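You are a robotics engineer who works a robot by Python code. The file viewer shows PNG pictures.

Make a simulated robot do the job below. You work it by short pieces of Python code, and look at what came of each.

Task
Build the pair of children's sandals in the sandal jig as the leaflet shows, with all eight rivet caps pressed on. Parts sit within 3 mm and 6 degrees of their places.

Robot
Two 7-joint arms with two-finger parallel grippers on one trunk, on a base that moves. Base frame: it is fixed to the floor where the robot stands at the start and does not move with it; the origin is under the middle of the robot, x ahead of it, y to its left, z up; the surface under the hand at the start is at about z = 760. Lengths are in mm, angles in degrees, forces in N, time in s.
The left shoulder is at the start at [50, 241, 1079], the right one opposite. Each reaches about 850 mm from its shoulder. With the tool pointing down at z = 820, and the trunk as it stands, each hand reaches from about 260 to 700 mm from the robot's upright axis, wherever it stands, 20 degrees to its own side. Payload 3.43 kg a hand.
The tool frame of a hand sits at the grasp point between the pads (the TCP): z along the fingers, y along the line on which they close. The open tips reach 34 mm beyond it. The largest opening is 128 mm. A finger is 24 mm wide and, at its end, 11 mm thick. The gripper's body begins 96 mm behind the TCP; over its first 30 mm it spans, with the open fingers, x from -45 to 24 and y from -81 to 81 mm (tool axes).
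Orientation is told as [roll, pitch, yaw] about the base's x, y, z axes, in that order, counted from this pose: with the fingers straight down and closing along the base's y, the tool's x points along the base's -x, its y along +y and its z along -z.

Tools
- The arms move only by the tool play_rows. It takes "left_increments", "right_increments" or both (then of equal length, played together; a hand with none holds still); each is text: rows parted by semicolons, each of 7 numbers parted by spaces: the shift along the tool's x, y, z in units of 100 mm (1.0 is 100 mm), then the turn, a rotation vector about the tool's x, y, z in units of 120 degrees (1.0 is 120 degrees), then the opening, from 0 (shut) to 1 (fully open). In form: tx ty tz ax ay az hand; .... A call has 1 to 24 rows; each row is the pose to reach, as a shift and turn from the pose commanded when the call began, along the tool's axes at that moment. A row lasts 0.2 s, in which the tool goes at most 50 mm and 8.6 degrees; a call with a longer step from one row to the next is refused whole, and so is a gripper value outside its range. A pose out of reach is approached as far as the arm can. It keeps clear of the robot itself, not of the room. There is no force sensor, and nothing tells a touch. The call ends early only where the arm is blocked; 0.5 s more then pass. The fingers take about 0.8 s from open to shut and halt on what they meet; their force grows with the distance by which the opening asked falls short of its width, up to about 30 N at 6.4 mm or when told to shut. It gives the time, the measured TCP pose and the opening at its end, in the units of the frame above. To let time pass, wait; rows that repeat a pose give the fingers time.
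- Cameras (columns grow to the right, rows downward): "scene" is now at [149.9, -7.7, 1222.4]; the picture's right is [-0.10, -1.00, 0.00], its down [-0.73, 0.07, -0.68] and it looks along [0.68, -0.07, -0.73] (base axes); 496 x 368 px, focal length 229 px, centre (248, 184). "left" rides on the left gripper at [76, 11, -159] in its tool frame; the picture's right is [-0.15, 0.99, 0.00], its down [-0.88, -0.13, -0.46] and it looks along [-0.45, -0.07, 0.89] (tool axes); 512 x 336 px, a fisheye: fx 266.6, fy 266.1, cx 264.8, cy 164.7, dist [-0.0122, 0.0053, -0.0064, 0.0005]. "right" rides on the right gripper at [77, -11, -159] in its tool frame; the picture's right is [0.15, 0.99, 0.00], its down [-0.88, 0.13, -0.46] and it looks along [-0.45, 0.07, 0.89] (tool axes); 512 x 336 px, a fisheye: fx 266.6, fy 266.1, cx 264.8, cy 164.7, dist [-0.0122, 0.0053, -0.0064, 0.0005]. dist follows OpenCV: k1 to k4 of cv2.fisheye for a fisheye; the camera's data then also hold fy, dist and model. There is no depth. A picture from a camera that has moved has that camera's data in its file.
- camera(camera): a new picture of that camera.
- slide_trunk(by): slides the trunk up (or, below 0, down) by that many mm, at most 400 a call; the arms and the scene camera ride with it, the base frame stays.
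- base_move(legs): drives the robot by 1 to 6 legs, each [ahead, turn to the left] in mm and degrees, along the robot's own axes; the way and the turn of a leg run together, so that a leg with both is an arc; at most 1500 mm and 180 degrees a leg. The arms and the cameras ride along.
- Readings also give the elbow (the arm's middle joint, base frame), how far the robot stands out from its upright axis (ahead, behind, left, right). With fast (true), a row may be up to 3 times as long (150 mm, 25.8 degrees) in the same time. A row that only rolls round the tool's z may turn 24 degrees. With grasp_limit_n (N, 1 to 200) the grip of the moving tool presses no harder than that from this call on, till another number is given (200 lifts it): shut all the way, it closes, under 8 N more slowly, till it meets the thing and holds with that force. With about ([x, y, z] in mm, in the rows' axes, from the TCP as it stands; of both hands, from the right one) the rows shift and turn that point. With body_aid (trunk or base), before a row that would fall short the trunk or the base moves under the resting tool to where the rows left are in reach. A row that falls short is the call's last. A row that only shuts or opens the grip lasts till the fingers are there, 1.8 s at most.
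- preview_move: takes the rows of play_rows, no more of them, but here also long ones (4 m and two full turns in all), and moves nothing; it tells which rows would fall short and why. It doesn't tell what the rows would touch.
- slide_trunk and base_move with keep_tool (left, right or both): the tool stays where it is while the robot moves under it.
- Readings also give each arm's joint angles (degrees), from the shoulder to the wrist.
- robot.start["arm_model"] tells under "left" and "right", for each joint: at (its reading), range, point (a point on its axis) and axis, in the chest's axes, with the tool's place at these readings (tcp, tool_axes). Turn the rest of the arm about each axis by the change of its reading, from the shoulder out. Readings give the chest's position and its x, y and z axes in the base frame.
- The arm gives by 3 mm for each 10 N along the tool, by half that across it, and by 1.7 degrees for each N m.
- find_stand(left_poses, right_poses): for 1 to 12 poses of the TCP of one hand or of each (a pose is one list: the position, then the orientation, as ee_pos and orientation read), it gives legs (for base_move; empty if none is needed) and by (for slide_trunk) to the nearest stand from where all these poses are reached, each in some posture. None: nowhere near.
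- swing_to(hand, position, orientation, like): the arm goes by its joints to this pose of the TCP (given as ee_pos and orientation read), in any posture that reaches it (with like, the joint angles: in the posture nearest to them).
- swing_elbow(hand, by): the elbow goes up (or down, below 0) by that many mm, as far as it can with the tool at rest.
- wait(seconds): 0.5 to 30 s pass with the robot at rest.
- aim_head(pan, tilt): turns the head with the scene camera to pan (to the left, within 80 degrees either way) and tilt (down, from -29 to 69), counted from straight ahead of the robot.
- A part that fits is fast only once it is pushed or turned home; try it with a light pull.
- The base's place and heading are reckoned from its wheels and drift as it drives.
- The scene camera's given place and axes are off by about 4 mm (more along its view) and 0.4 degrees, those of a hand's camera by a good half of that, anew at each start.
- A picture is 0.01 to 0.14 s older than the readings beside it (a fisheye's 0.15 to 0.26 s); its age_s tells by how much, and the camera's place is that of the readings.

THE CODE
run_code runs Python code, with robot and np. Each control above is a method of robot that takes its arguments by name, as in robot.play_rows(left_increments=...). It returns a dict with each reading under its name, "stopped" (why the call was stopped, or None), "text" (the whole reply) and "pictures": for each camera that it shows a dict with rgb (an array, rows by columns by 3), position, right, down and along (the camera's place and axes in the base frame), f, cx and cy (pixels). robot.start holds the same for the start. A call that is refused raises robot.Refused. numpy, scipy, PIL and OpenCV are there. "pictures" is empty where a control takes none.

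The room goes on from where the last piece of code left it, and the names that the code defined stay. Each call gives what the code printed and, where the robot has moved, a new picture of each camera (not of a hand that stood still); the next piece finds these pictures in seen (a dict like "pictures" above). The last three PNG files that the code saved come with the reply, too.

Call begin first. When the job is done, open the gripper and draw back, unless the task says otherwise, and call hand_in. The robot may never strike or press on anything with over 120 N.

Request:
begin()

```text
The code runs in /workdir/runs/start0.
t: 0.0
left_ee_pos: [441.1, -0.9, 1054.3]
left_orientation: [0.0, 0.1, 0.1]
left_opening: 127.9
left_joint angles: [108.0, 7.3, -74.9, 75.9, 104.1, -110.6, 73.7]
left_elbow: [343.3, 262.2, 1181.3]
right_ee_pos: [359.8, -359.5, 1096.1]
right_orientation: [0.1, 0.0, -0.1]
right_opening: 128.0
right_joint angles: [-9.0, 125.8, 33.1, 101.4, -50.4, 100.7, -151.1]
right_elbow: [96.0, -485.8, 1263.9]
trunk travel left (down, up): [-250.0, 151.0]
robot x, y, heading: [-3.9, 3.0, 0.2]
stands out: [486.0, 280.0, 327.0, 560.0]
chest position: [-0.2, 0.1, 1078.8]
chest axes: [[1.0, 0.0, 0.0], [0.0, 1.0, 0.0], [0.0, 0.0, 1.0]]
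head pan, tilt: [-5.5, 47.2]
at 0 s; pictures: scene, right, left
```

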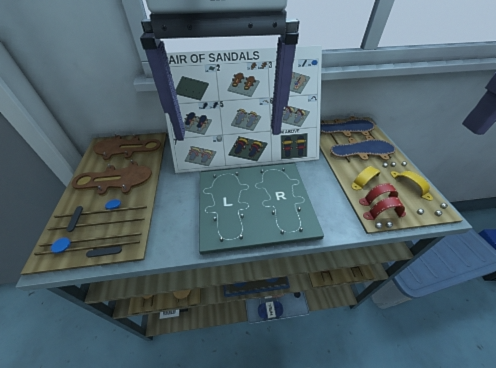

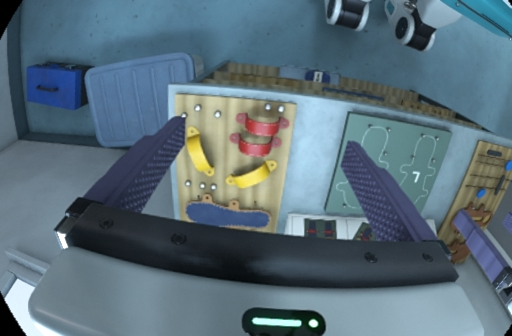

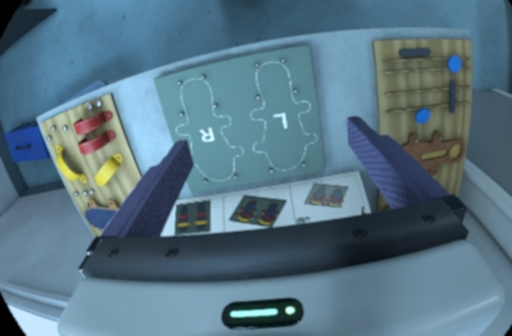

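```python
import cv2, json
from PIL import Image
s=robot.start
for k,v in s.items():
    if k not in('pictures','text'): print(k,v)
for k,p in s['pictures'].items():
    print(k,{a:b for a,b in p.items() if a!='rgb'})
def up(p,name,box=None,sc=3):
    im=p['rgb'] if isinstance(p,dict) else p
    if box is not None:
        im=im[box[1]:box[3],box[0]:box[2]]
    im=cv2.resize(np.ascontiguousarray(im),None,fx=sc,fy=sc,interpolation=cv2.INTER_CUBIC)
    Image.fromarray(im).save(name)
up(s['pictures']['scene'],'a.png',sc=3)
up(s['pictures']['scene'],'b.png',box=(150,35,340,180),sc=7)
print([m for m in dir(robot) if not m.startswith('_')])
```

```text
stopped None
t 0.0
left_ee_pos [441.1, -0.9, 1054.3]
left_orientation [0.0, 0.1, 0.1]
left_opening 127.9
left_joint angles [108.0, 7.3, -74.9, 75.9, 104.1, -110.6, 73.7]
left_elbow [343.3, 262.2, 1181.3]
right_ee_pos [359.8, -359.5, 1096.1]
right_orientation [0.1, 0.0, -0.1]
right_opening 128.0
right_joint angles [-9.0, 125.8, 33.1, 101.4, -50.4, 100.7, -151.1]
right_elbow [96.0, -485.8, 1263.9]
trunk travel left (down, up) [-250.0, 151.0]
robot x, y, heading [-3.9, 3.0, 0.2]
stands out [486.0, 280.0, 327.0, 560.0]
chest position [-0.2, 0.1, 1078.8]
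chest axes [[1.0, 0.0, 0.0], [0.0, 1.0, 0.0], [0.0, 0.0, 1.0]]
head pan, tilt [-5.5, 47.2]
arm_model {'left': {'at': [108.03, 7.26, -74.92, 75.87, 104.12, -110.57, 73.65], 'range': [[-66.0, 170.0], [-23.0, 147.0], [-147.0, 147.0], [2.0, 144.0], [-164.0, 164.0], [-115.0, 115.0], [-172.0, 172.0]], 'point': [[50.0, 176.7, 0.0], [50.0, 241.1, 0.0], [137.7, 252.9, 28.6], [343.1, 261.2, 100.9], [386.7, 182.1, 139.2], [440.7, -1.1, 210.9], [440.6, -1.1, 155.9]], 'axis': [[0.0, -1.0, 0.0], [-0.3095, 0.0, 0.9509], [-0.9433, -0.1264, -0.3071], [0.3301, -0.2581, -0.908], [-0.2647, 0.898, -0.3515], [-0.9592, -0.2827, 0.0002], [0.0001, 0.0003, 1.0]], 'slides': [False, False, False, False, False, False, False], 'tcp': [440.6, -1.1, -25.1], 'tool_axes': [[-1.0, -0.0013, 0.0001], [-0.0013, 1.0, -0.0003], [-0.0001, -0.0003, -1.0]]}, 'right': {'at': [-9.01, 125.82, 33.07, 101.39, -50.37, 100.67, -151.14], 'range': [[-66.0, 170.0], [-23.0, 147.0], [-147.0, 147.0], [2.0, 144.0], [-164.0, 164.0], [-115.0, 115.0], [-172.0, 172.0]], 'point': [[50.0, -176.8, 0.0], [50.0, -241.2, 0.0], [58.5, -316.6, 53.8], [96.4, -486.1, 185.3], [184.4, -455.3, 215.6], [360.1, -358.8, 253.5], [360.1, -358.8, 198.5]], 'axis': [[0.0, -1.0, 0.0], [-0.9876, 0.0, 0.1567], [0.0917, -0.8109, 0.578], [-0.4325, 0.4904, 0.7566], [0.8612, 0.4732, 0.1855], [-0.4815, 0.8764, -0.0003], [0.0005, -0.0001, -1.0]], 'slides': [False, False, False, False, False, False, False], 'tcp': [360.2, -358.8, 17.5], 'tool_axes': [[-1.0, 0.0012, -0.0005], [0.0012, 1.0, -0.0001], [0.0005, -0.0001, -1.0]]}}
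scene {'position': array([ 149.9,   -7.7, 1222.4]), 'right': array([-0.0965, -0.9953,  0.    ]), 'down': array([-0.7305,  0.0708, -0.6793]), 'along': array([ 0.6761, -0.0655, -0.7339]), 'f': 228.8, 'cx': 248.0, 'cy': 184.0, 'age_s': 0.024}
right {'position': array([ 284.5, -369.9, 1255.5]), 'right': array([-1.449e-01,  9.894e-01,  1.000e-04]), 'down': array([0.8807, 0.1289, 0.4559]), 'along': array([ 0.451 ,  0.0662, -0.89  ]), 'f': 266.6, 'cx': 264.8, 'cy': 164.7, 'fy': 266.1, 'dist': array([-0.0122,  0.0053, -0.0064,  0.0005]), 'model': 'fisheye', 'age_s': 0.205}
left {'position': array([ 363. ,    8.7, 1212.9]), 'right': array([ 0.1459,  0.9893, -0.0014]), 'down': array([ 0.8804, -0.1292,  0.4563]), 'along': array([ 0.4513, -0.0679, -0.8898]), 'f': 266.6, 'cx': 264.8, 'cy': 164.7, 'fy': 266.1, 'dist': array([-0.0122,  0.0053, -0.0064,  0.0005]), 'model': 'fisheye', 'age_s': 0.245}
['Refused', 'start']
at 0 s; pictures: a.png, b.png
```

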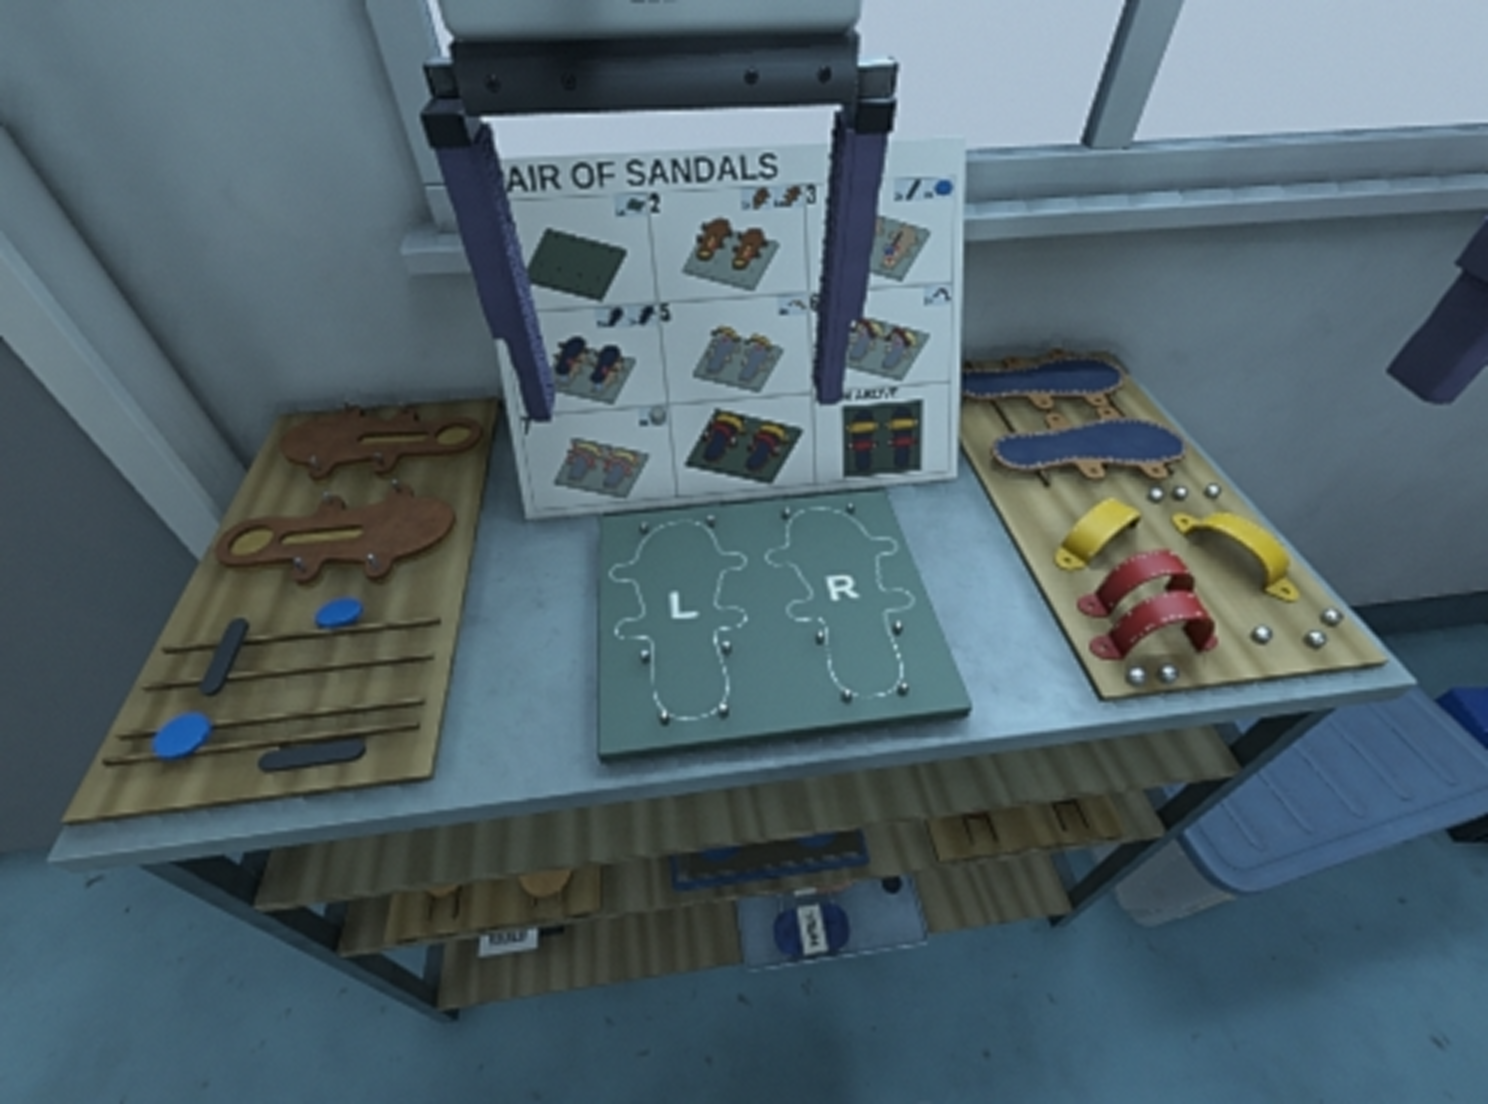

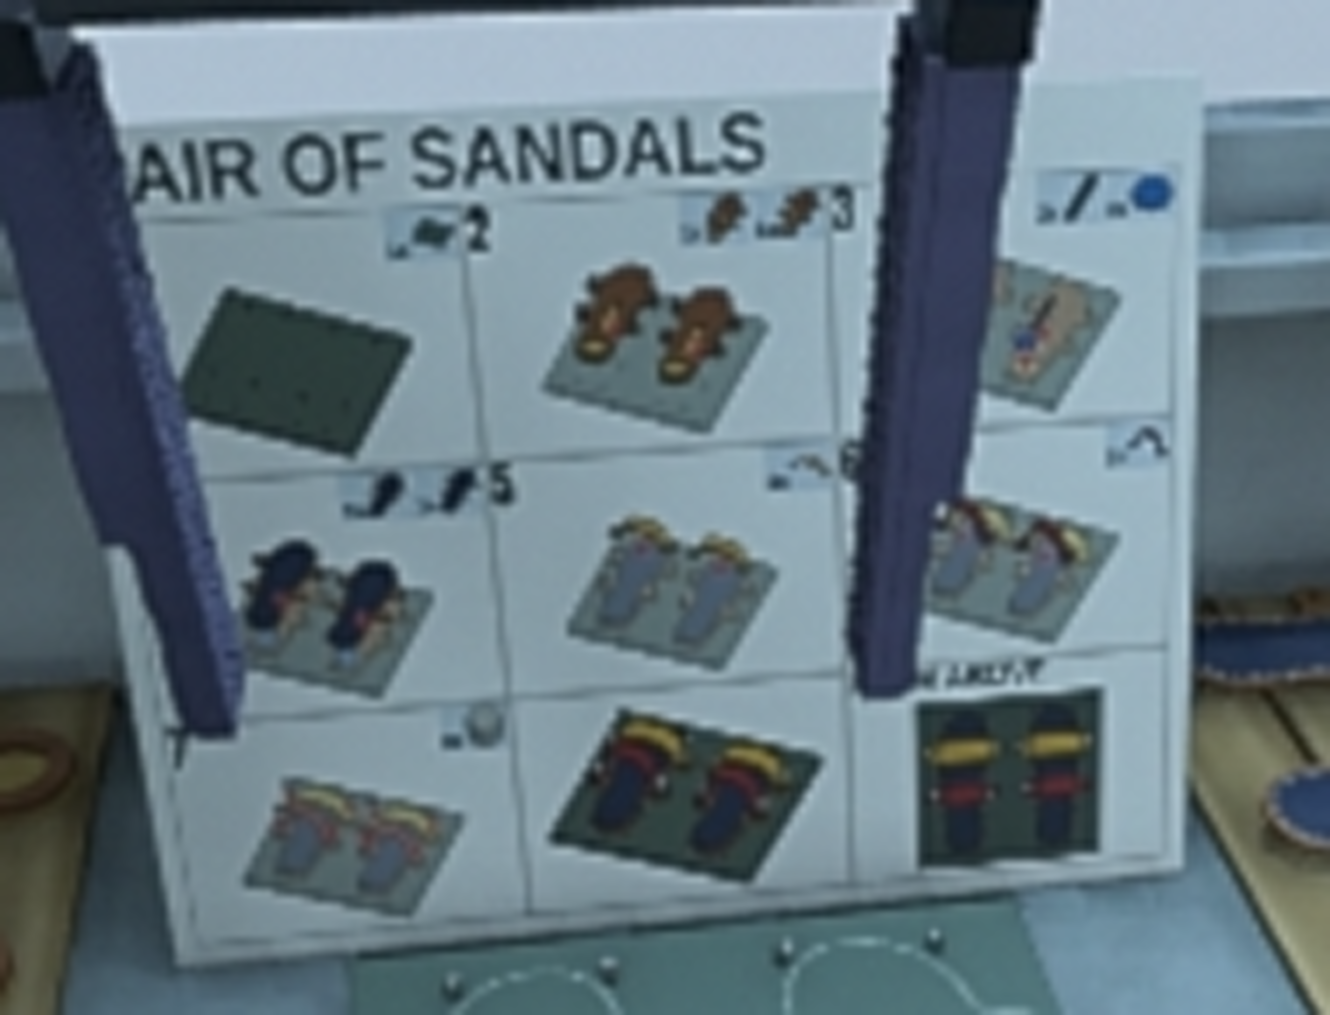

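```python
import time
from scipy.spatial.transform import Rotation as Ro, Slerp
np.set_printoptions(precision=2,suppress=True,linewidth=160)
R0=np.diag([-1.,1,-1])
def o2R(o): return Ro.from_euler('xyz',o,degrees=True).as_matrix()@R0
def R2o(R): return Ro.from_matrix(R@R0).as_euler('xyz',degrees=True)
def ray(p,uv):
    uv=np.atleast_2d(np.array(uv,float))
    if p.get('model')=='fisheye':
        K=np.array([[p['f'],0,p['cx']],[0,p['fy'],p['cy']],[0,0,1]])
        x=(uv[:,0]-p['cx'])/p['f']; y=(uv[:,1]-p['cy'])/p['fy']
        td=np.hypot(x,y); th=td.copy(); k=p['dist']
        for _ in range(10):
            th=td/(1+k[0]*th**2+k[1]*th**4+k[2]*th**6+k[3]*th**8)
        s_=np.where(td>1e-9,np.sin(th)/np.maximum(td,1e-9),1)
        d=np.c_[x*s_,y*s_,np.cos(th)]
    else:
        d=np.c_[(uv[:,0]-p['cx'])/p['f'],(uv[:,1]-p['cy'])/p['f'],np.ones(len(uv))]
        d/=np.linalg.norm(d,axis=1)[:,None]
    M=np.c_[p['right'],p['down'],p['along']]
    return d@M.T
def onz(p,uv,z):
    d=ray(p,uv); t=(z-p['position'][2])/d[:,2]
    return (p['position']+d*t[:,None]).squeeze()
def proj(p,P):
    P=np.atleast_2d(np.array(P,float))
    M=np.c_[p['right'],p['down'],p['along']]
    c=(P-p['position'])@M
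    if p.get('model')=='fisheye':
        r=np.hypot(c[:,0],c[:,1]); th=np.arctan2(r,c[:,2]); k=p['dist']
        td=th*(1+k[0]*th**2+k[1]*th**4+k[2]*th**6+k[3]*th**8)
        s_=td/np.maximum(r,1e-9)
        return np.c_[p['cx']+p['f']*c[:,0]*s_,p['cy']+p['fy']*c[:,1]*s_]
    return np.c_[p['cx']+p['f']*c[:,0]/c[:,2],p['cy']+p['f']*c[:,1]/c[:,2]]
def plane(p,o,eu,ev,w,h,sc):
    u,v=np.meshgrid((np.arange(int(w*sc)))/sc,(np.arange(int(h*sc)))/sc)
    P=np.array(o,float)+u.reshape(-1,1)*np.array(eu,float)+v.reshape(-1,1)*np.array(ev,float)
    q=proj(p,P).astype(np.float32)
    return cv2.remap(p['rgb'],q[:,0].reshape(u.shape),q[:,1].reshape(u.shape),cv2.INTER_CUBIC)
def ortho(p,xr,yr,z,sc=4,name=None,grid=10,gain=1.0):
    # top view: up = +x, left = +y
    im=plane(p,[xr[1],yr[1],z],[0,-1,0],[-1,0,0],yr[1]-yr[0],xr[1]-xr[0],sc)
    if gain!=1: im=np.clip(im.astype(float)*gain,0,255).astype(np.uint8)
    if name:
        o=im.copy()
        if grid:
            for x in range(int(np.ceil(xr[0]/grid))*grid,int(xr[1])+1,grid):
                v=int((xr[1]-x)*sc); cv2.line(o,(0,v),(8,v),(255,255,0),1); cv2.putText(o,str(x),(10,v+4),0,0.4,(255,255,0),1)
                for y in range(int(np.ceil(yr[0]/grid))*grid,int(yr[1])+1,grid):
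                    cv2.circle(o,(int((yr[1]-y)*sc),v),1,(255,0,255),-1)
            for y in range(int(np.ceil(yr[0]/grid))*grid,int(yr[1])+1,grid):
                u=int((yr[1]-y)*sc); cv2.line(o,(u,0),(u,8),(255,255,0),1); cv2.putText(o,str(y),(u-14,20),0,0.4,(255,255,0),1)
        Image.fromarray(o).save(name)
    return im
P0=robot.start['pictures']
ortho(P0['scene'],(320,760),(-520,400),768,sc=1.6,name='a.png',grid=50)
ortho(P0['left'],(320,760),(-520,400),768,sc=1.6,name='b.png',grid=50)
ortho(P0['right'],(320,760),(-520,400),768,sc=1.6,name='c.png',grid=50)
```

```text
at 0 s; pictures: a.png, b.png, c.png
```

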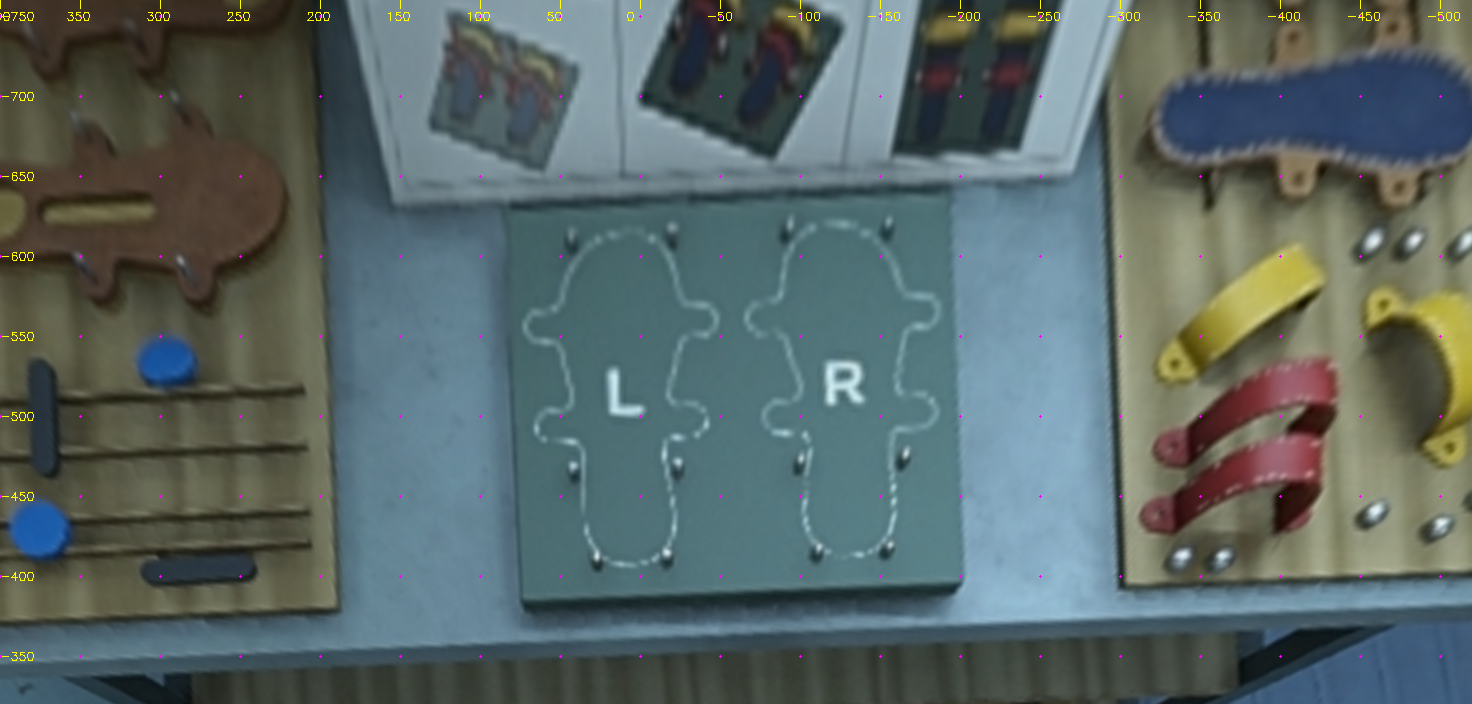

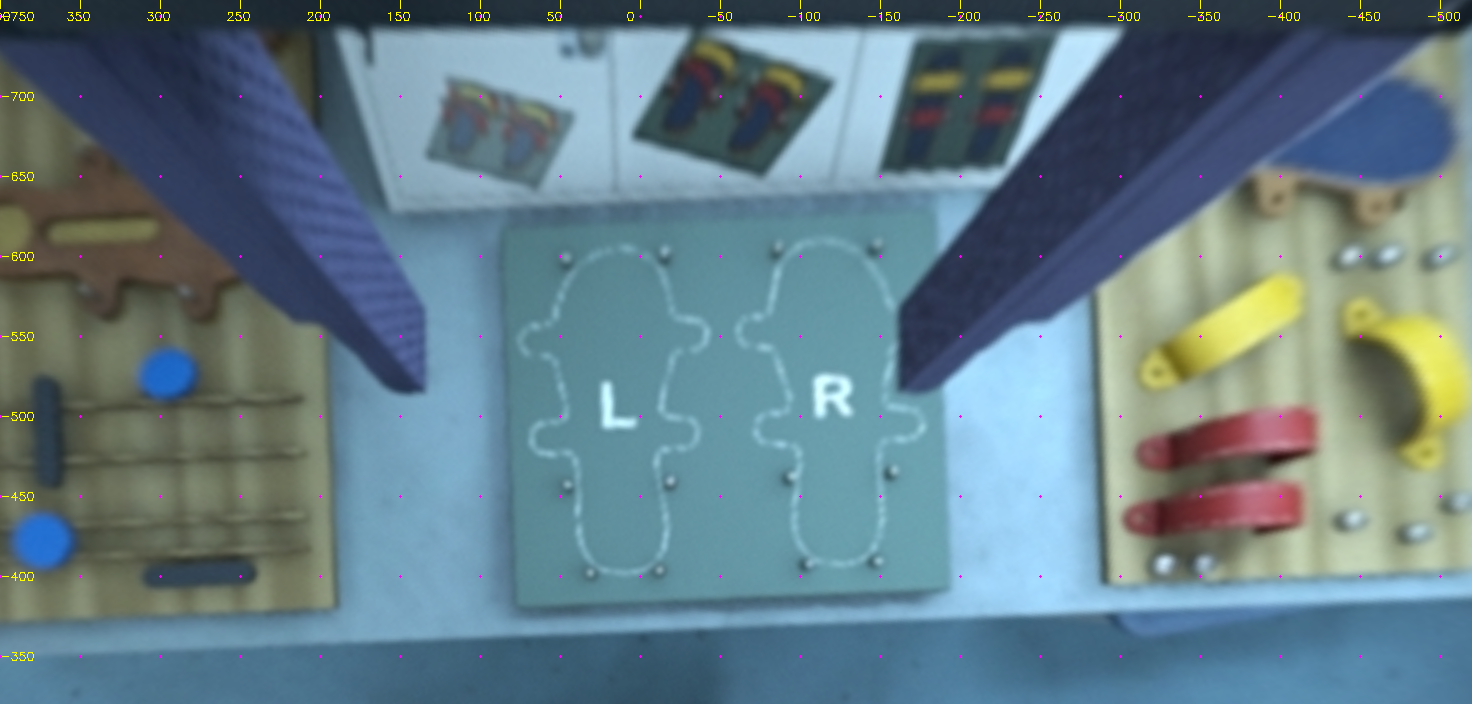

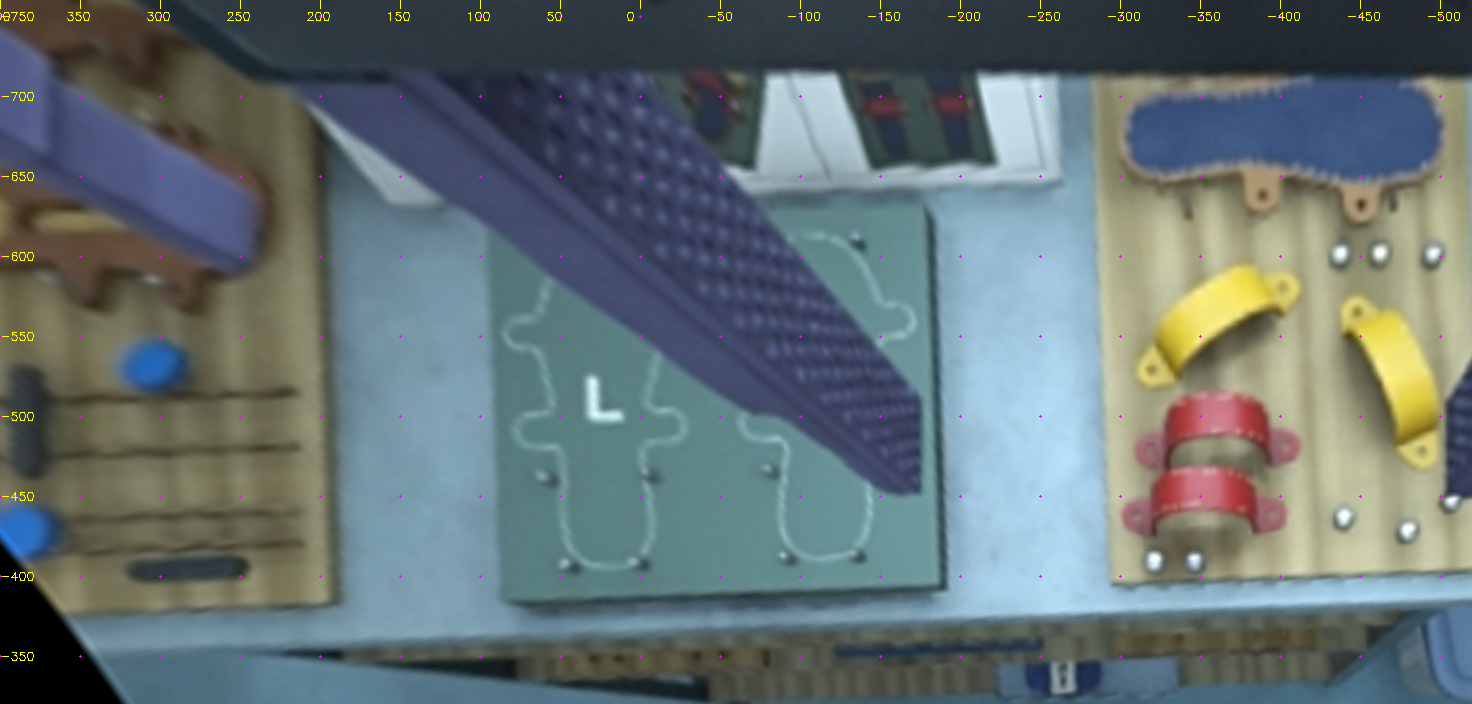

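```python
ST={}
LAST={k:v for k,v in robot.start.items()}
def sync(h,r=None):
    r=r or LAST
    op=ST[h]['o'] if h in ST else 128.
    ST[h]=dict(p=np.array(r[h+'_ee_pos'],float),R=o2R(r[h+'_orientation']),o=op)
sync('left');sync('right')
def upd(r):
    for k,v in r.items():
        if k not in('pictures','text'): LAST[k]=v
    return r
def mkrows(h,poses):
    s=ST[h]; out=[]
    for p,R,o in poses:
        t=s['R'].T@(p-s['p'])/100; rv=np.degrees(Ro.from_matrix(s['R'].T@R).as_rotvec())/120
        out.append(' '.join('%.5f'%v for v in (*t,*rv,min(1,max(0,o/128)))))
    return ';'.join(out)
def interp(p0,Ra,p1,Rb,o0,o1,step,astep,nmin=1):
    d=np.linalg.norm(p1-p0); rv=Ro.from_matrix(Ra.T@Rb).as_rotvec(); a=np.degrees(np.linalg.norm(rv))
    n=max(nmin,int(np.ceil(d/step)),int(np.ceil(a/astep)))
    return [(p0+(p1-p0)*i/n,Ra@Ro.from_rotvec(rv*i/n).as_matrix(),o0+(o1-o0)*i/n) for i in range(1,n+1)]
def rep(h,r=None):
    r=r or LAST
    m=np.array(r[h+'_ee_pos']); 
    print(h,'pos',m,'ori',r[h+'_orientation'],'open',r[h+'_opening'],'err',m-ST[h]['p'],'J',r[h+'_joint angles'],'elb',r[h+'_elbow'])
def play(h,poses,quiet=False,**kw):
    for i in range(0,len(poses),24):
        ch=poses[i:i+24]
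        r=upd(robot.play_rows(**{h+'_increments':mkrows(h,ch)},**kw))
        ST[h]=dict(p=ch[-1][0].copy(),R=ch[-1][1].copy(),o=ch[-1][2])
        e=np.linalg.norm(np.array(r[h+'_ee_pos'])-ST[h]['p'])
        if r['stopped'] or e>15:
            print('STOPPED',r['stopped'],r['text']); rep(h); sync(h); raise RuntimeError('stopped')
    if not quiet: rep(h)
    return r
def asR(o):
    o=np.array(o,float); return o if o.shape==(3,3) else o2R(o)
def go(h,p=None,o=None,op=None,step=35,astep=7,d=None,quiet=False,hold=0,nmin=1,**kw):
    s=ST[h]
    p1=s['p'].copy() if p is None else np.array(p,float)
    if d is not None: p1=p1+np.array(d,float)
    R1=s['R'] if o is None else asR(o)
    o1=s['o'] if op is None else op
    ps=interp(s['p'],s['R'],p1,R1,o1,o1,step,astep,nmin)
    ps+= [ps[-1]]*hold
    return play(h,ps,quiet=quiet,**kw)
def prev(h,ways):
    s=ST[h]; p,R=s['p'],s['R']; ps=[]
    for (p1,o1) in ways:
        p1=np.array(p1,float); R1=asR(o1); ps+=interp(p,R,p1,R1,s['o'],s['o'],120,30); p,R=p1,R1
    r=robot.preview_move(**{h+'_increments':mkrows(h,ps)})
    print(r['text']); return r
def cam(c):
    r=robot.camera(camera=c); return r['pictures'][c]
prev('left',[([400,280,1050],[0,0,0])])
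prev('right',[([620,-100,1010],[0,-45,0])])
go('left',[400,300,1050],[0,0,0])
```

```text
every row is in reach
right hand would fall short: row 4 (row 4: joint 1, 2 at its end (1 is at the shoulder); short by 43.0 mm and 5.0 degrees; the last pose is in reach with the trunk moved by -100.0 mm; with body_aid the robot looks for a place from which the rows are in reach)
left pos [ 399.8  301.  1048.2] ori [-0.3, -0.1, 0.0] open 127.9 err [-0.2  1.  -1.8] J [122.4, 58.9, -92.3, 103.0, 113.1, -110.3, 48.0] elb [201.1, 496.4, 1173.4]
at 2 s; pictures: scene, left
```

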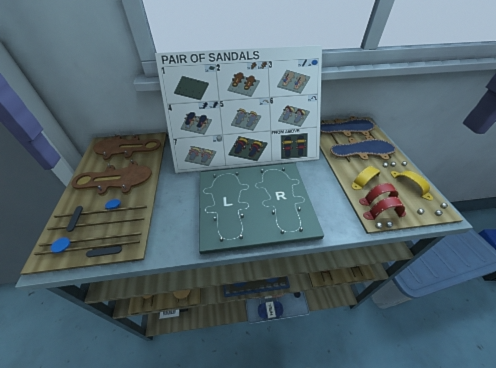

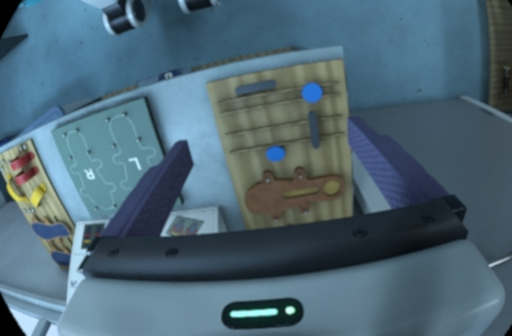

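```python
AM=robot.start['arm_model']
def fk(h,q,chest=None,allp=False):
    m=AM[h]; T=np.eye(4); pts=[]
    for i in range(7):
        a=np.array(m['axis'][i]); a=a/np.linalg.norm(a); c=np.array(m['point'][i])
        pts.append(T[:3,:3]@c+T[:3,3])
        Ri=Ro.from_rotvec(a*np.radians(q[i]-m['at'][i])).as_matrix()
        Ti=np.eye(4); Ti[:3,:3]=Ri; Ti[:3,3]=c-Ri@c
        T=T@Ti
    ch=np.array(LAST['chest position'] if chest is None else chest); CA=np.array(LAST['chest axes']).T
    p=CA@(T[:3,:3]@np.array(m['tcp'])+T[:3,3])+ch; R=CA@T[:3,:3]@np.array(m['tool_axes']).T
    if allp: return p,R,np.array(pts)@CA.T+ch
    return p,R
from scipy.optimize import least_squares
def ik(h,p,o,q0,chest=None,w=0.02):
    R=asR(o); rg=np.array(AM[h]['range']); mid=rg.mean(1); half=(rg[:,1]-rg[:,0])/2
    def f(q):
        pp,RR=fk(h,q,chest)
        return np.r_[pp-p,5*np.degrees(Ro.from_matrix(R.T@RR).as_rotvec()),w*100*((q-mid)/half)**3]
    r=least_squares(f,np.clip(q0,rg[:,0]+1,rg[:,1]-1),bounds=(rg[:,0],rg[:,1]),max_nfev=60)
    return r.x,np.linalg.norm(r.fun[:6]),np.min(np.minimum(r.x-rg[:,0],rg[:,1]-r.x))
print(fk('left',LAST['left_joint angles'])[0],LAST['left_ee_pos'])
rng=np.random.default_rng(0)
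def iks(h,p,o,n=14,chest=None):
    rg=np.array(AM[h]['range']); out=[]
    for i in range(n):
        q,e,m=ik(h,np.array(p,float),o,rng.uniform(rg[:,0],rg[:,1]),chest)
        if e<2 and not any(np.abs(q-x[0]).max()<15 for x in out): out.append((q,e,m))
    for q,e,m in out: print(q.round(0),'margin',round(m),'elbow',fk(h,q,chest,True)[2][3].round(0))
    return out
for p,o in [([620,-100,1010],[0,-45,0]),([500,-100,800],[0,0,0]),([500,-400,800],[0,0,0])]:
    print(p,o); iks('right',p,o)
up(seen['scene'],'b.png',box=(150,35,340,180),sc=7)
```

```text
[ 400.23  300.5  1048.8 ] [399.8, 301.0, 1048.2]
[620, -100, 1010] [0, -45, 0]
[110.  28. -98.  96.  65. -74.  73.] margin 41 elbow [ 317. -368. 1172.]
[ 112.   28. -100.   96. -114.   72. -106.] margin 43 elbow [ 315. -367. 1179.]
[ 127.   22. -121.   96. -102.   57. -101.] margin 26 elbow [ 290. -342. 1248.]
[ 87.  25. -68.  96.  48. -91.  62.] margin 24 elbow [ 338. -357. 1072.]
[500, -100, 800] [0, 0, 0]
[ 90.  24. -97.  86.  90. -83.  61.] margin 32 elbow [ 340. -352. 1074.]
[  92.   24. -101.   86.  -87.   80. -119.] margin 35 elbow [ 341. -350. 1086.]
[500, -400, 800] [0, 0, 0]
[-59. 132.  32.  84. 117. -61.  18.] margin 7 elbow [ 241. -466. 1174.]
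[ 103.  -18.  117.   84. -106.  -69.  -61.] margin 5 elbow [ 345. -164. 1138.]
[108. -15. 124.  84.  68.  64. 121.] margin 8 elbow [ 342. -177. 1161.]
[ 85.  61. -90.  84.  88. -85.  24.] margin 30 elbow [ 218. -502. 1062.]
[  88.   61.  -94.   84.  -90.   84. -156.] margin 16 elbow [ 219. -502. 1070.]
at 2 s; pictures: b.png
```

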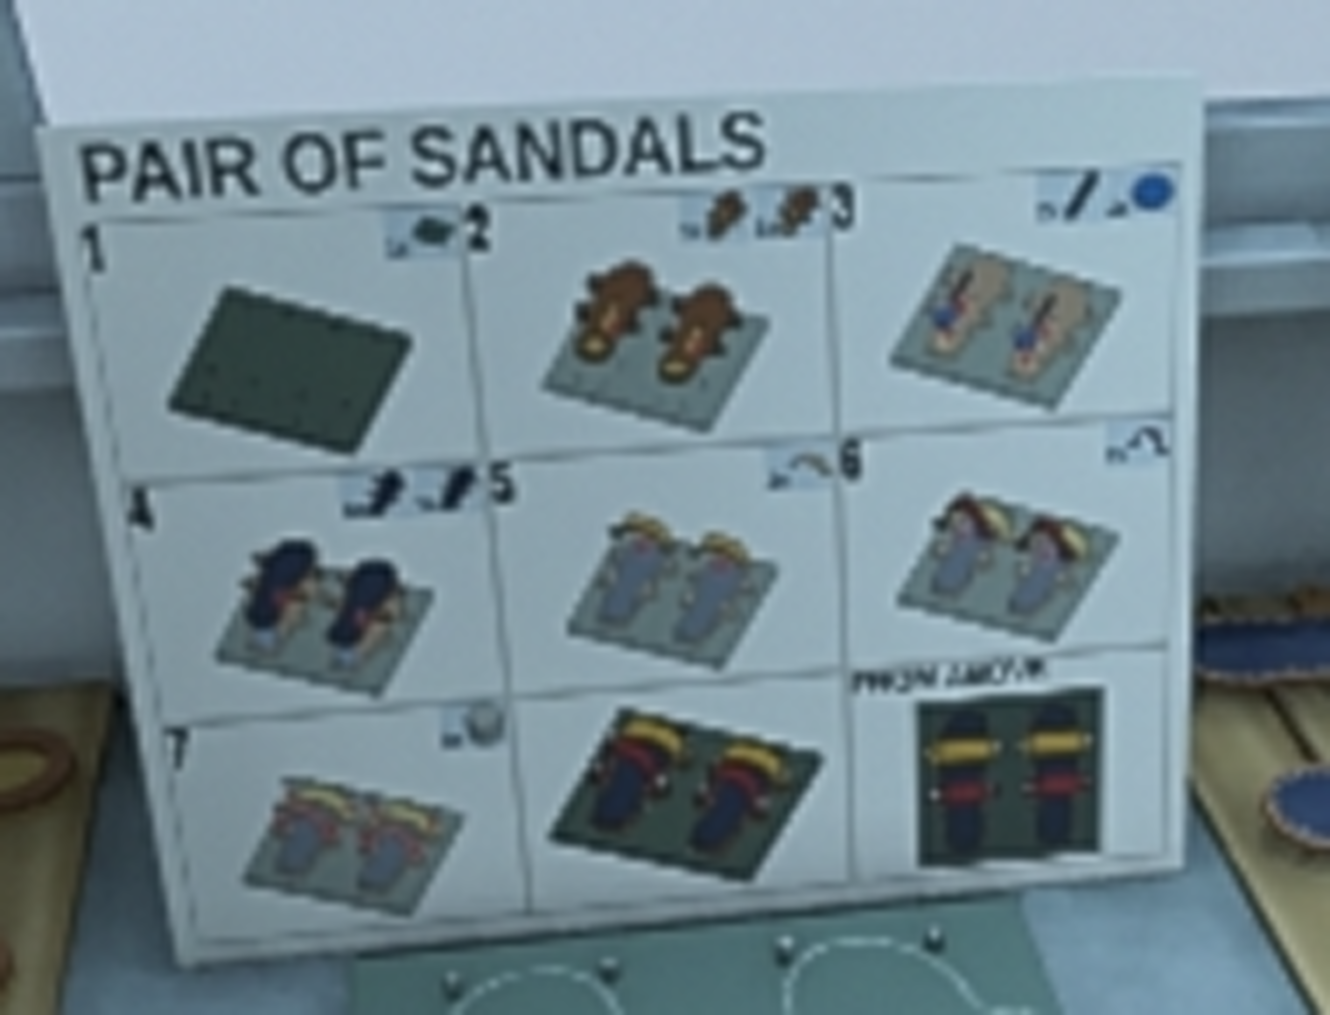

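```python
def swing(h,p,o,like=None):
    kw=dict(hand=h,position=[float(v) for v in p],orientation=[float(v) for v in R2o(asR(o))])
    if like is not None: kw['like']=[float(v) for v in like]
    r=upd(robot.swing_to(**kw))
    ST[h]['p']=np.array(p,float); ST[h]['R']=asR(o)
    if r['stopped']: print(r['text']); sync(h)
    rep(h); return r
q,e,m=ik('right',np.array([420,-330,1020.]),[0,0,0],np.array([100,60,-90,100,100,-100,40.]))
print(q,e,m)
try:
    r=swing('right',[420,-330,1020],[0,0,0],q); print(r['text'])
except robot.Refused as ex: print('refused',ex)
```

```text
[ 125.96   60.9  -103.21  100.68  110.51 -104.83   40.46] 0.013569507473686742 10.166182570016701
right pos [ 420.5 -329.8 1019.4] ori [0.2, 0.0, 0.1] open 128.0 err [ 0.5  0.2 -0.6] J [122.7, 61.3, -98.9, 100.8, 109.4, -106.3, 40.9] elb [192.7, -504.7, 1162.6]
t: 8.6
left_ee_pos: [400.4, 300.8, 1047.5]
left_orientation: [0.0, -0.1, 0.0]
left_opening: 127.9
left_joint angles: [121.8, 58.6, -91.5, 102.8, 112.9, -110.9, 48.4]
left_elbow: [199.5, 495.5, 1169.6]
right_ee_pos: [420.5, -329.8, 1019.4]
right_orientation: [0.2, 0.0, 0.1]
right_opening: 128.0
right_joint angles: [122.7, 61.3, -98.9, 100.8, 109.4, -106.3, 40.9]
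right_elbow: [192.7, -504.7, 1162.6]
trunk travel left (down, up): [-250.0, 151.0]
robot x, y, heading: [-3.9, 3.0, 0.2]
stands out: [468.0, 280.0, 558.0, 569.0]
chest position: [0.5, -0.6, 1077.3]
chest axes: [[1.0, 0.0, 0.0001], [0.0, 1.0, 0.0], [-0.0001, 0.0, 1.0]]
head pan, tilt: [-5.5, 47.2]
at 9 s; pictures: scene, right
```

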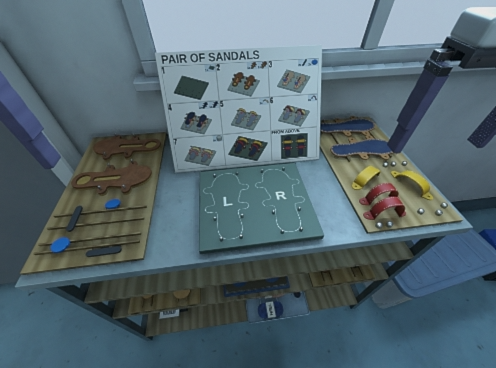

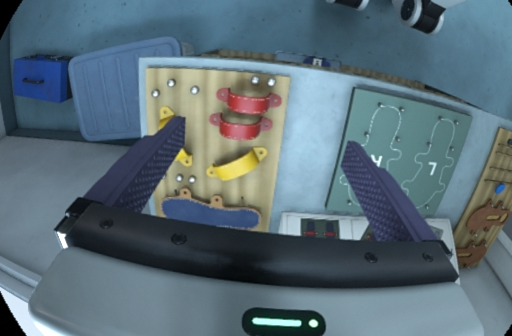

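```python
RP={}
RP['r0']=seen['right']; RP['s0']=seen['scene']
prev('right',[([600,-60,1010],[0,-50,0])])
go('right',[600,-60,1010],[0,-50,0])
p=cam('right'); RP['leaf1']=p
up(p['rgb'][::-1,::-1],'a.png',sc=3)
```

```text
every row is in reach
right pos [ 599.2  -59.3 1011. ] ori [0.1, -50.1, -0.4] open 128.0 err [-0.8  0.7  1. ] J [113.8, 22.5, -103.1, 101.0, 60.5, -73.6, 85.9] elb [318.9, -341.9, 1193.1]
at 11 s; pictures: scene, right, a.png
```

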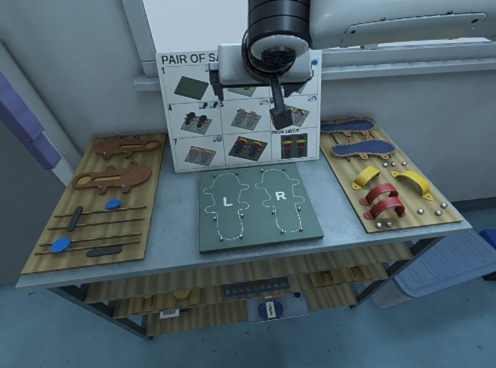

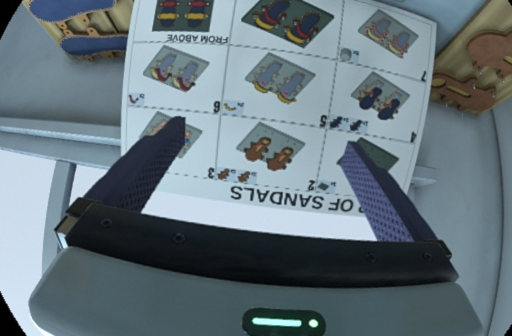

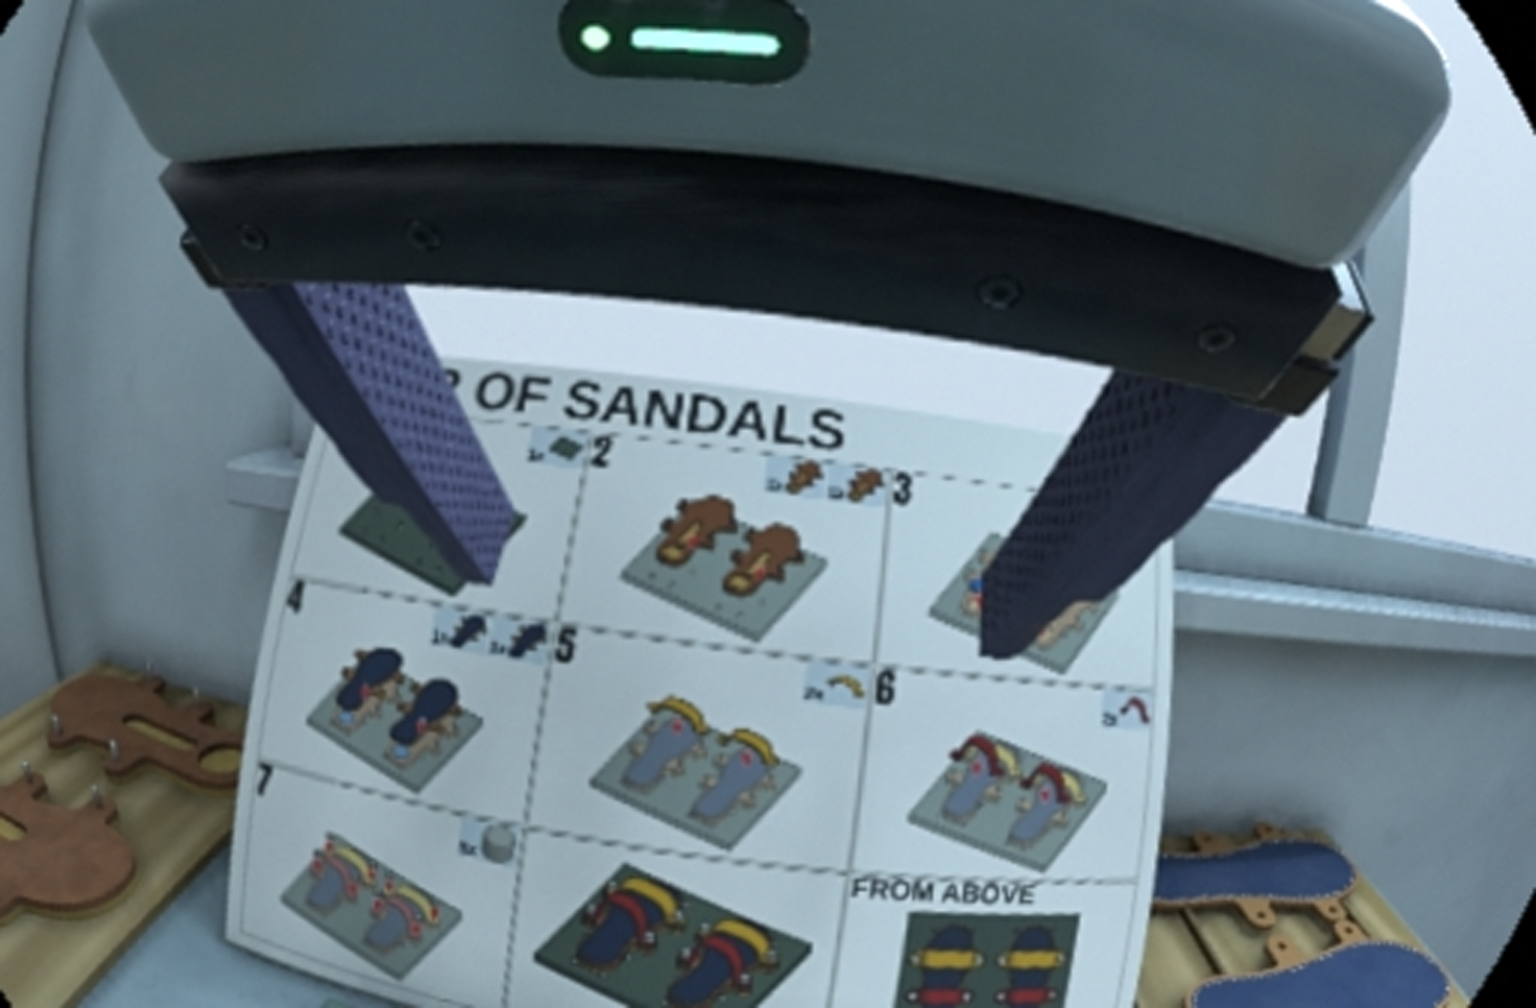

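```python
def tri(obs):
    A=np.zeros((3,3)); b=np.zeros(3); L=[]
    for p,uv in obs:
        d=ray(p,uv)[0]; M=np.eye(3)-np.outer(d,d); A+=M; b+=M@p['position']; L.append((M,p['position']))
    X=np.linalg.solve(A,b)
    return X,np.array([np.linalg.norm(M@(X-c)) for M,c in L])
fl=lambda X,Y:(511-(X-1)/3,335-(Y-1)/3)
sb=lambda X,Y:(150+(X-3)/7,35+(Y-3)/7)
pts=[]
for a,b in [((455,594),(352,455)),((909,913),(918,705)),((1079,914),(1104,689)),((759,640),(708,433)),((229,942),(178,966)),((1043,870),(1052,642)),((843,440),(765,165))]:
    X,e=tri([(RP['leaf1'],fl(*a)),(RP['s0'],sb(*b))]); print(X,e); pts.append(X)
pts=np.array(pts); c=pts.mean(0); n=np.linalg.svd(pts-c)[2][2]; n*=np.sign(n[2]); print(c,n,(pts-c)@n)
LF=(c,n)
```

```text
[714.49  61.21 938.09] [0.46 0.46]
[ 667.09 -142.5   849.41] [6.04 6.04]
[ 748.96 -255.35  788.63] [4.04 4.04]
[693.34 -66.   948.93] [2.46 2.46]
[628.8  152.85 773.15] [2.45 2.45]
[ 775.24 -236.58  798.39] [3.31 3.31]
[ 761.41  -90.96 1014.39] [3.55 3.55]
[712.76 -82.48 873.  ] [-0.94 -0.27  0.22] [-25.85  53.75  -6.13  30.49  -6.3  -33.67 -12.28]
at 11 s; pictures: none, as the robot has not moved
```

```python
s0=RP['s0']
BL=onz(s0,sb(178,966),762); BR=onz(s0,sb(1184,866),762)
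dTL=ray(s0,sb(38,128))[0]; dTR=ray(s0,sb(1203,72))[0]
t=np.linalg.lstsq(np.c_[-dTL,dTR],BR-BL,rcond=None)[0]
TL=s0['position']+dTL*t[0]; TR=s0['position']+dTR*t[1]
print(BL,BR,TL,TR,(TL-BL)@(BR-BL)/np.linalg.norm(BR-BL))
eu=(BR-BL)/np.linalg.norm(BR-BL); ev=(BL-TL); H=np.linalg.norm(ev); ev/=H; n=np.cross(ev,eu); print(n,H)
Image.fromarray(plane(RP['leaf1'],TL-10*eu-10*ev,eu,ev,460,H+20,3)).save('a.png')
```

```text
[637.4  155.19 762.  ] [ 658.37 -273.84  762.  ] [ 791.24  161.02 1026.18] [ 812.17 -268.01 1026.02] 1.6871411422233171
[-0.86 -0.04  0.5 ] 305.76791282776895
at 11 s; pictures: a.png
```

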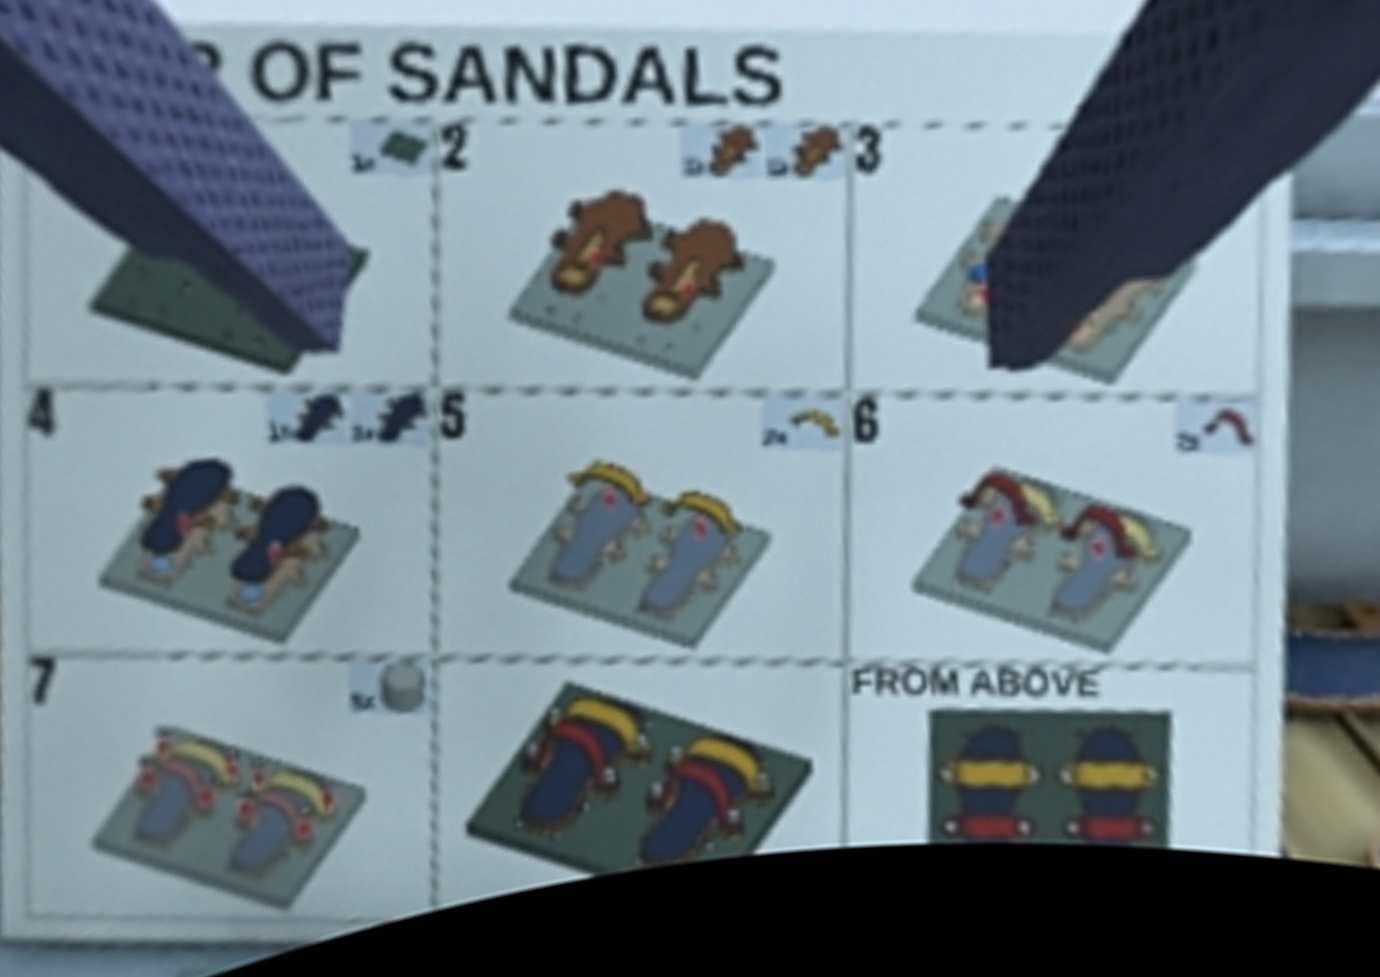

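```python
def leafview(u,v,pitch=-60,gap=38):
    R=o2R([0,pitch,2.8])
    tip=TL+eu*u+ev*v+n*gap
    go('right',tip-R[:,2]*34,R)
    time.sleep(0.3)
    return cam('right')
p=leafview(345,55,-65); RP['leaf2']=p
Image.fromarray(plane(p,TL+130*eu+20*ev,eu,ev,300,200,5)).save('a.png')
p=leafview(140,110,-65); RP['leaf3']=p
Image.fromarray(plane(p,TL+0*eu+110*ev,eu,ev,300,190,5)).save('b.png')
p=leafview(280,175,-60); RP['leaf4']=p
Image.fromarray(plane(p,TL+130*eu+115*ev,eu,ev,300,190,5)).save('c.png')
```

```text
right pos [ 716.4 -188.  1013.9] ori [0.0, -65.2, 2.9] open 128.0 err [-0.45 -0.28  1.74] J [106.9, 37.7, -108.3, 91.1, 39.9, -48.2, 77.6] elb [294.3, -419.0, 1150.2]
right pos [678.3  16.4 964.3] ori [0.0, -65.1, 2.7] open 128.0 err [-0.86  0.42 -0.34] J [99.3, 8.3, -105.2, 82.9, 33.1, -66.3, 93.1] elb [358.9, -267.7, 1124.0]
right pos [ 653.1 -124.9  911.1] ori [0.3, -60.1, 2.8] open 128.0 err [-1.56  0.12 -0.01] J [99.2, 32.7, -110.7, 101.7, 29.7, -59.3, 93.0] elb [320.7, -394.1, 1114.1]
at 16 s; pictures: scene, right, a.png, b.png, c.png
```

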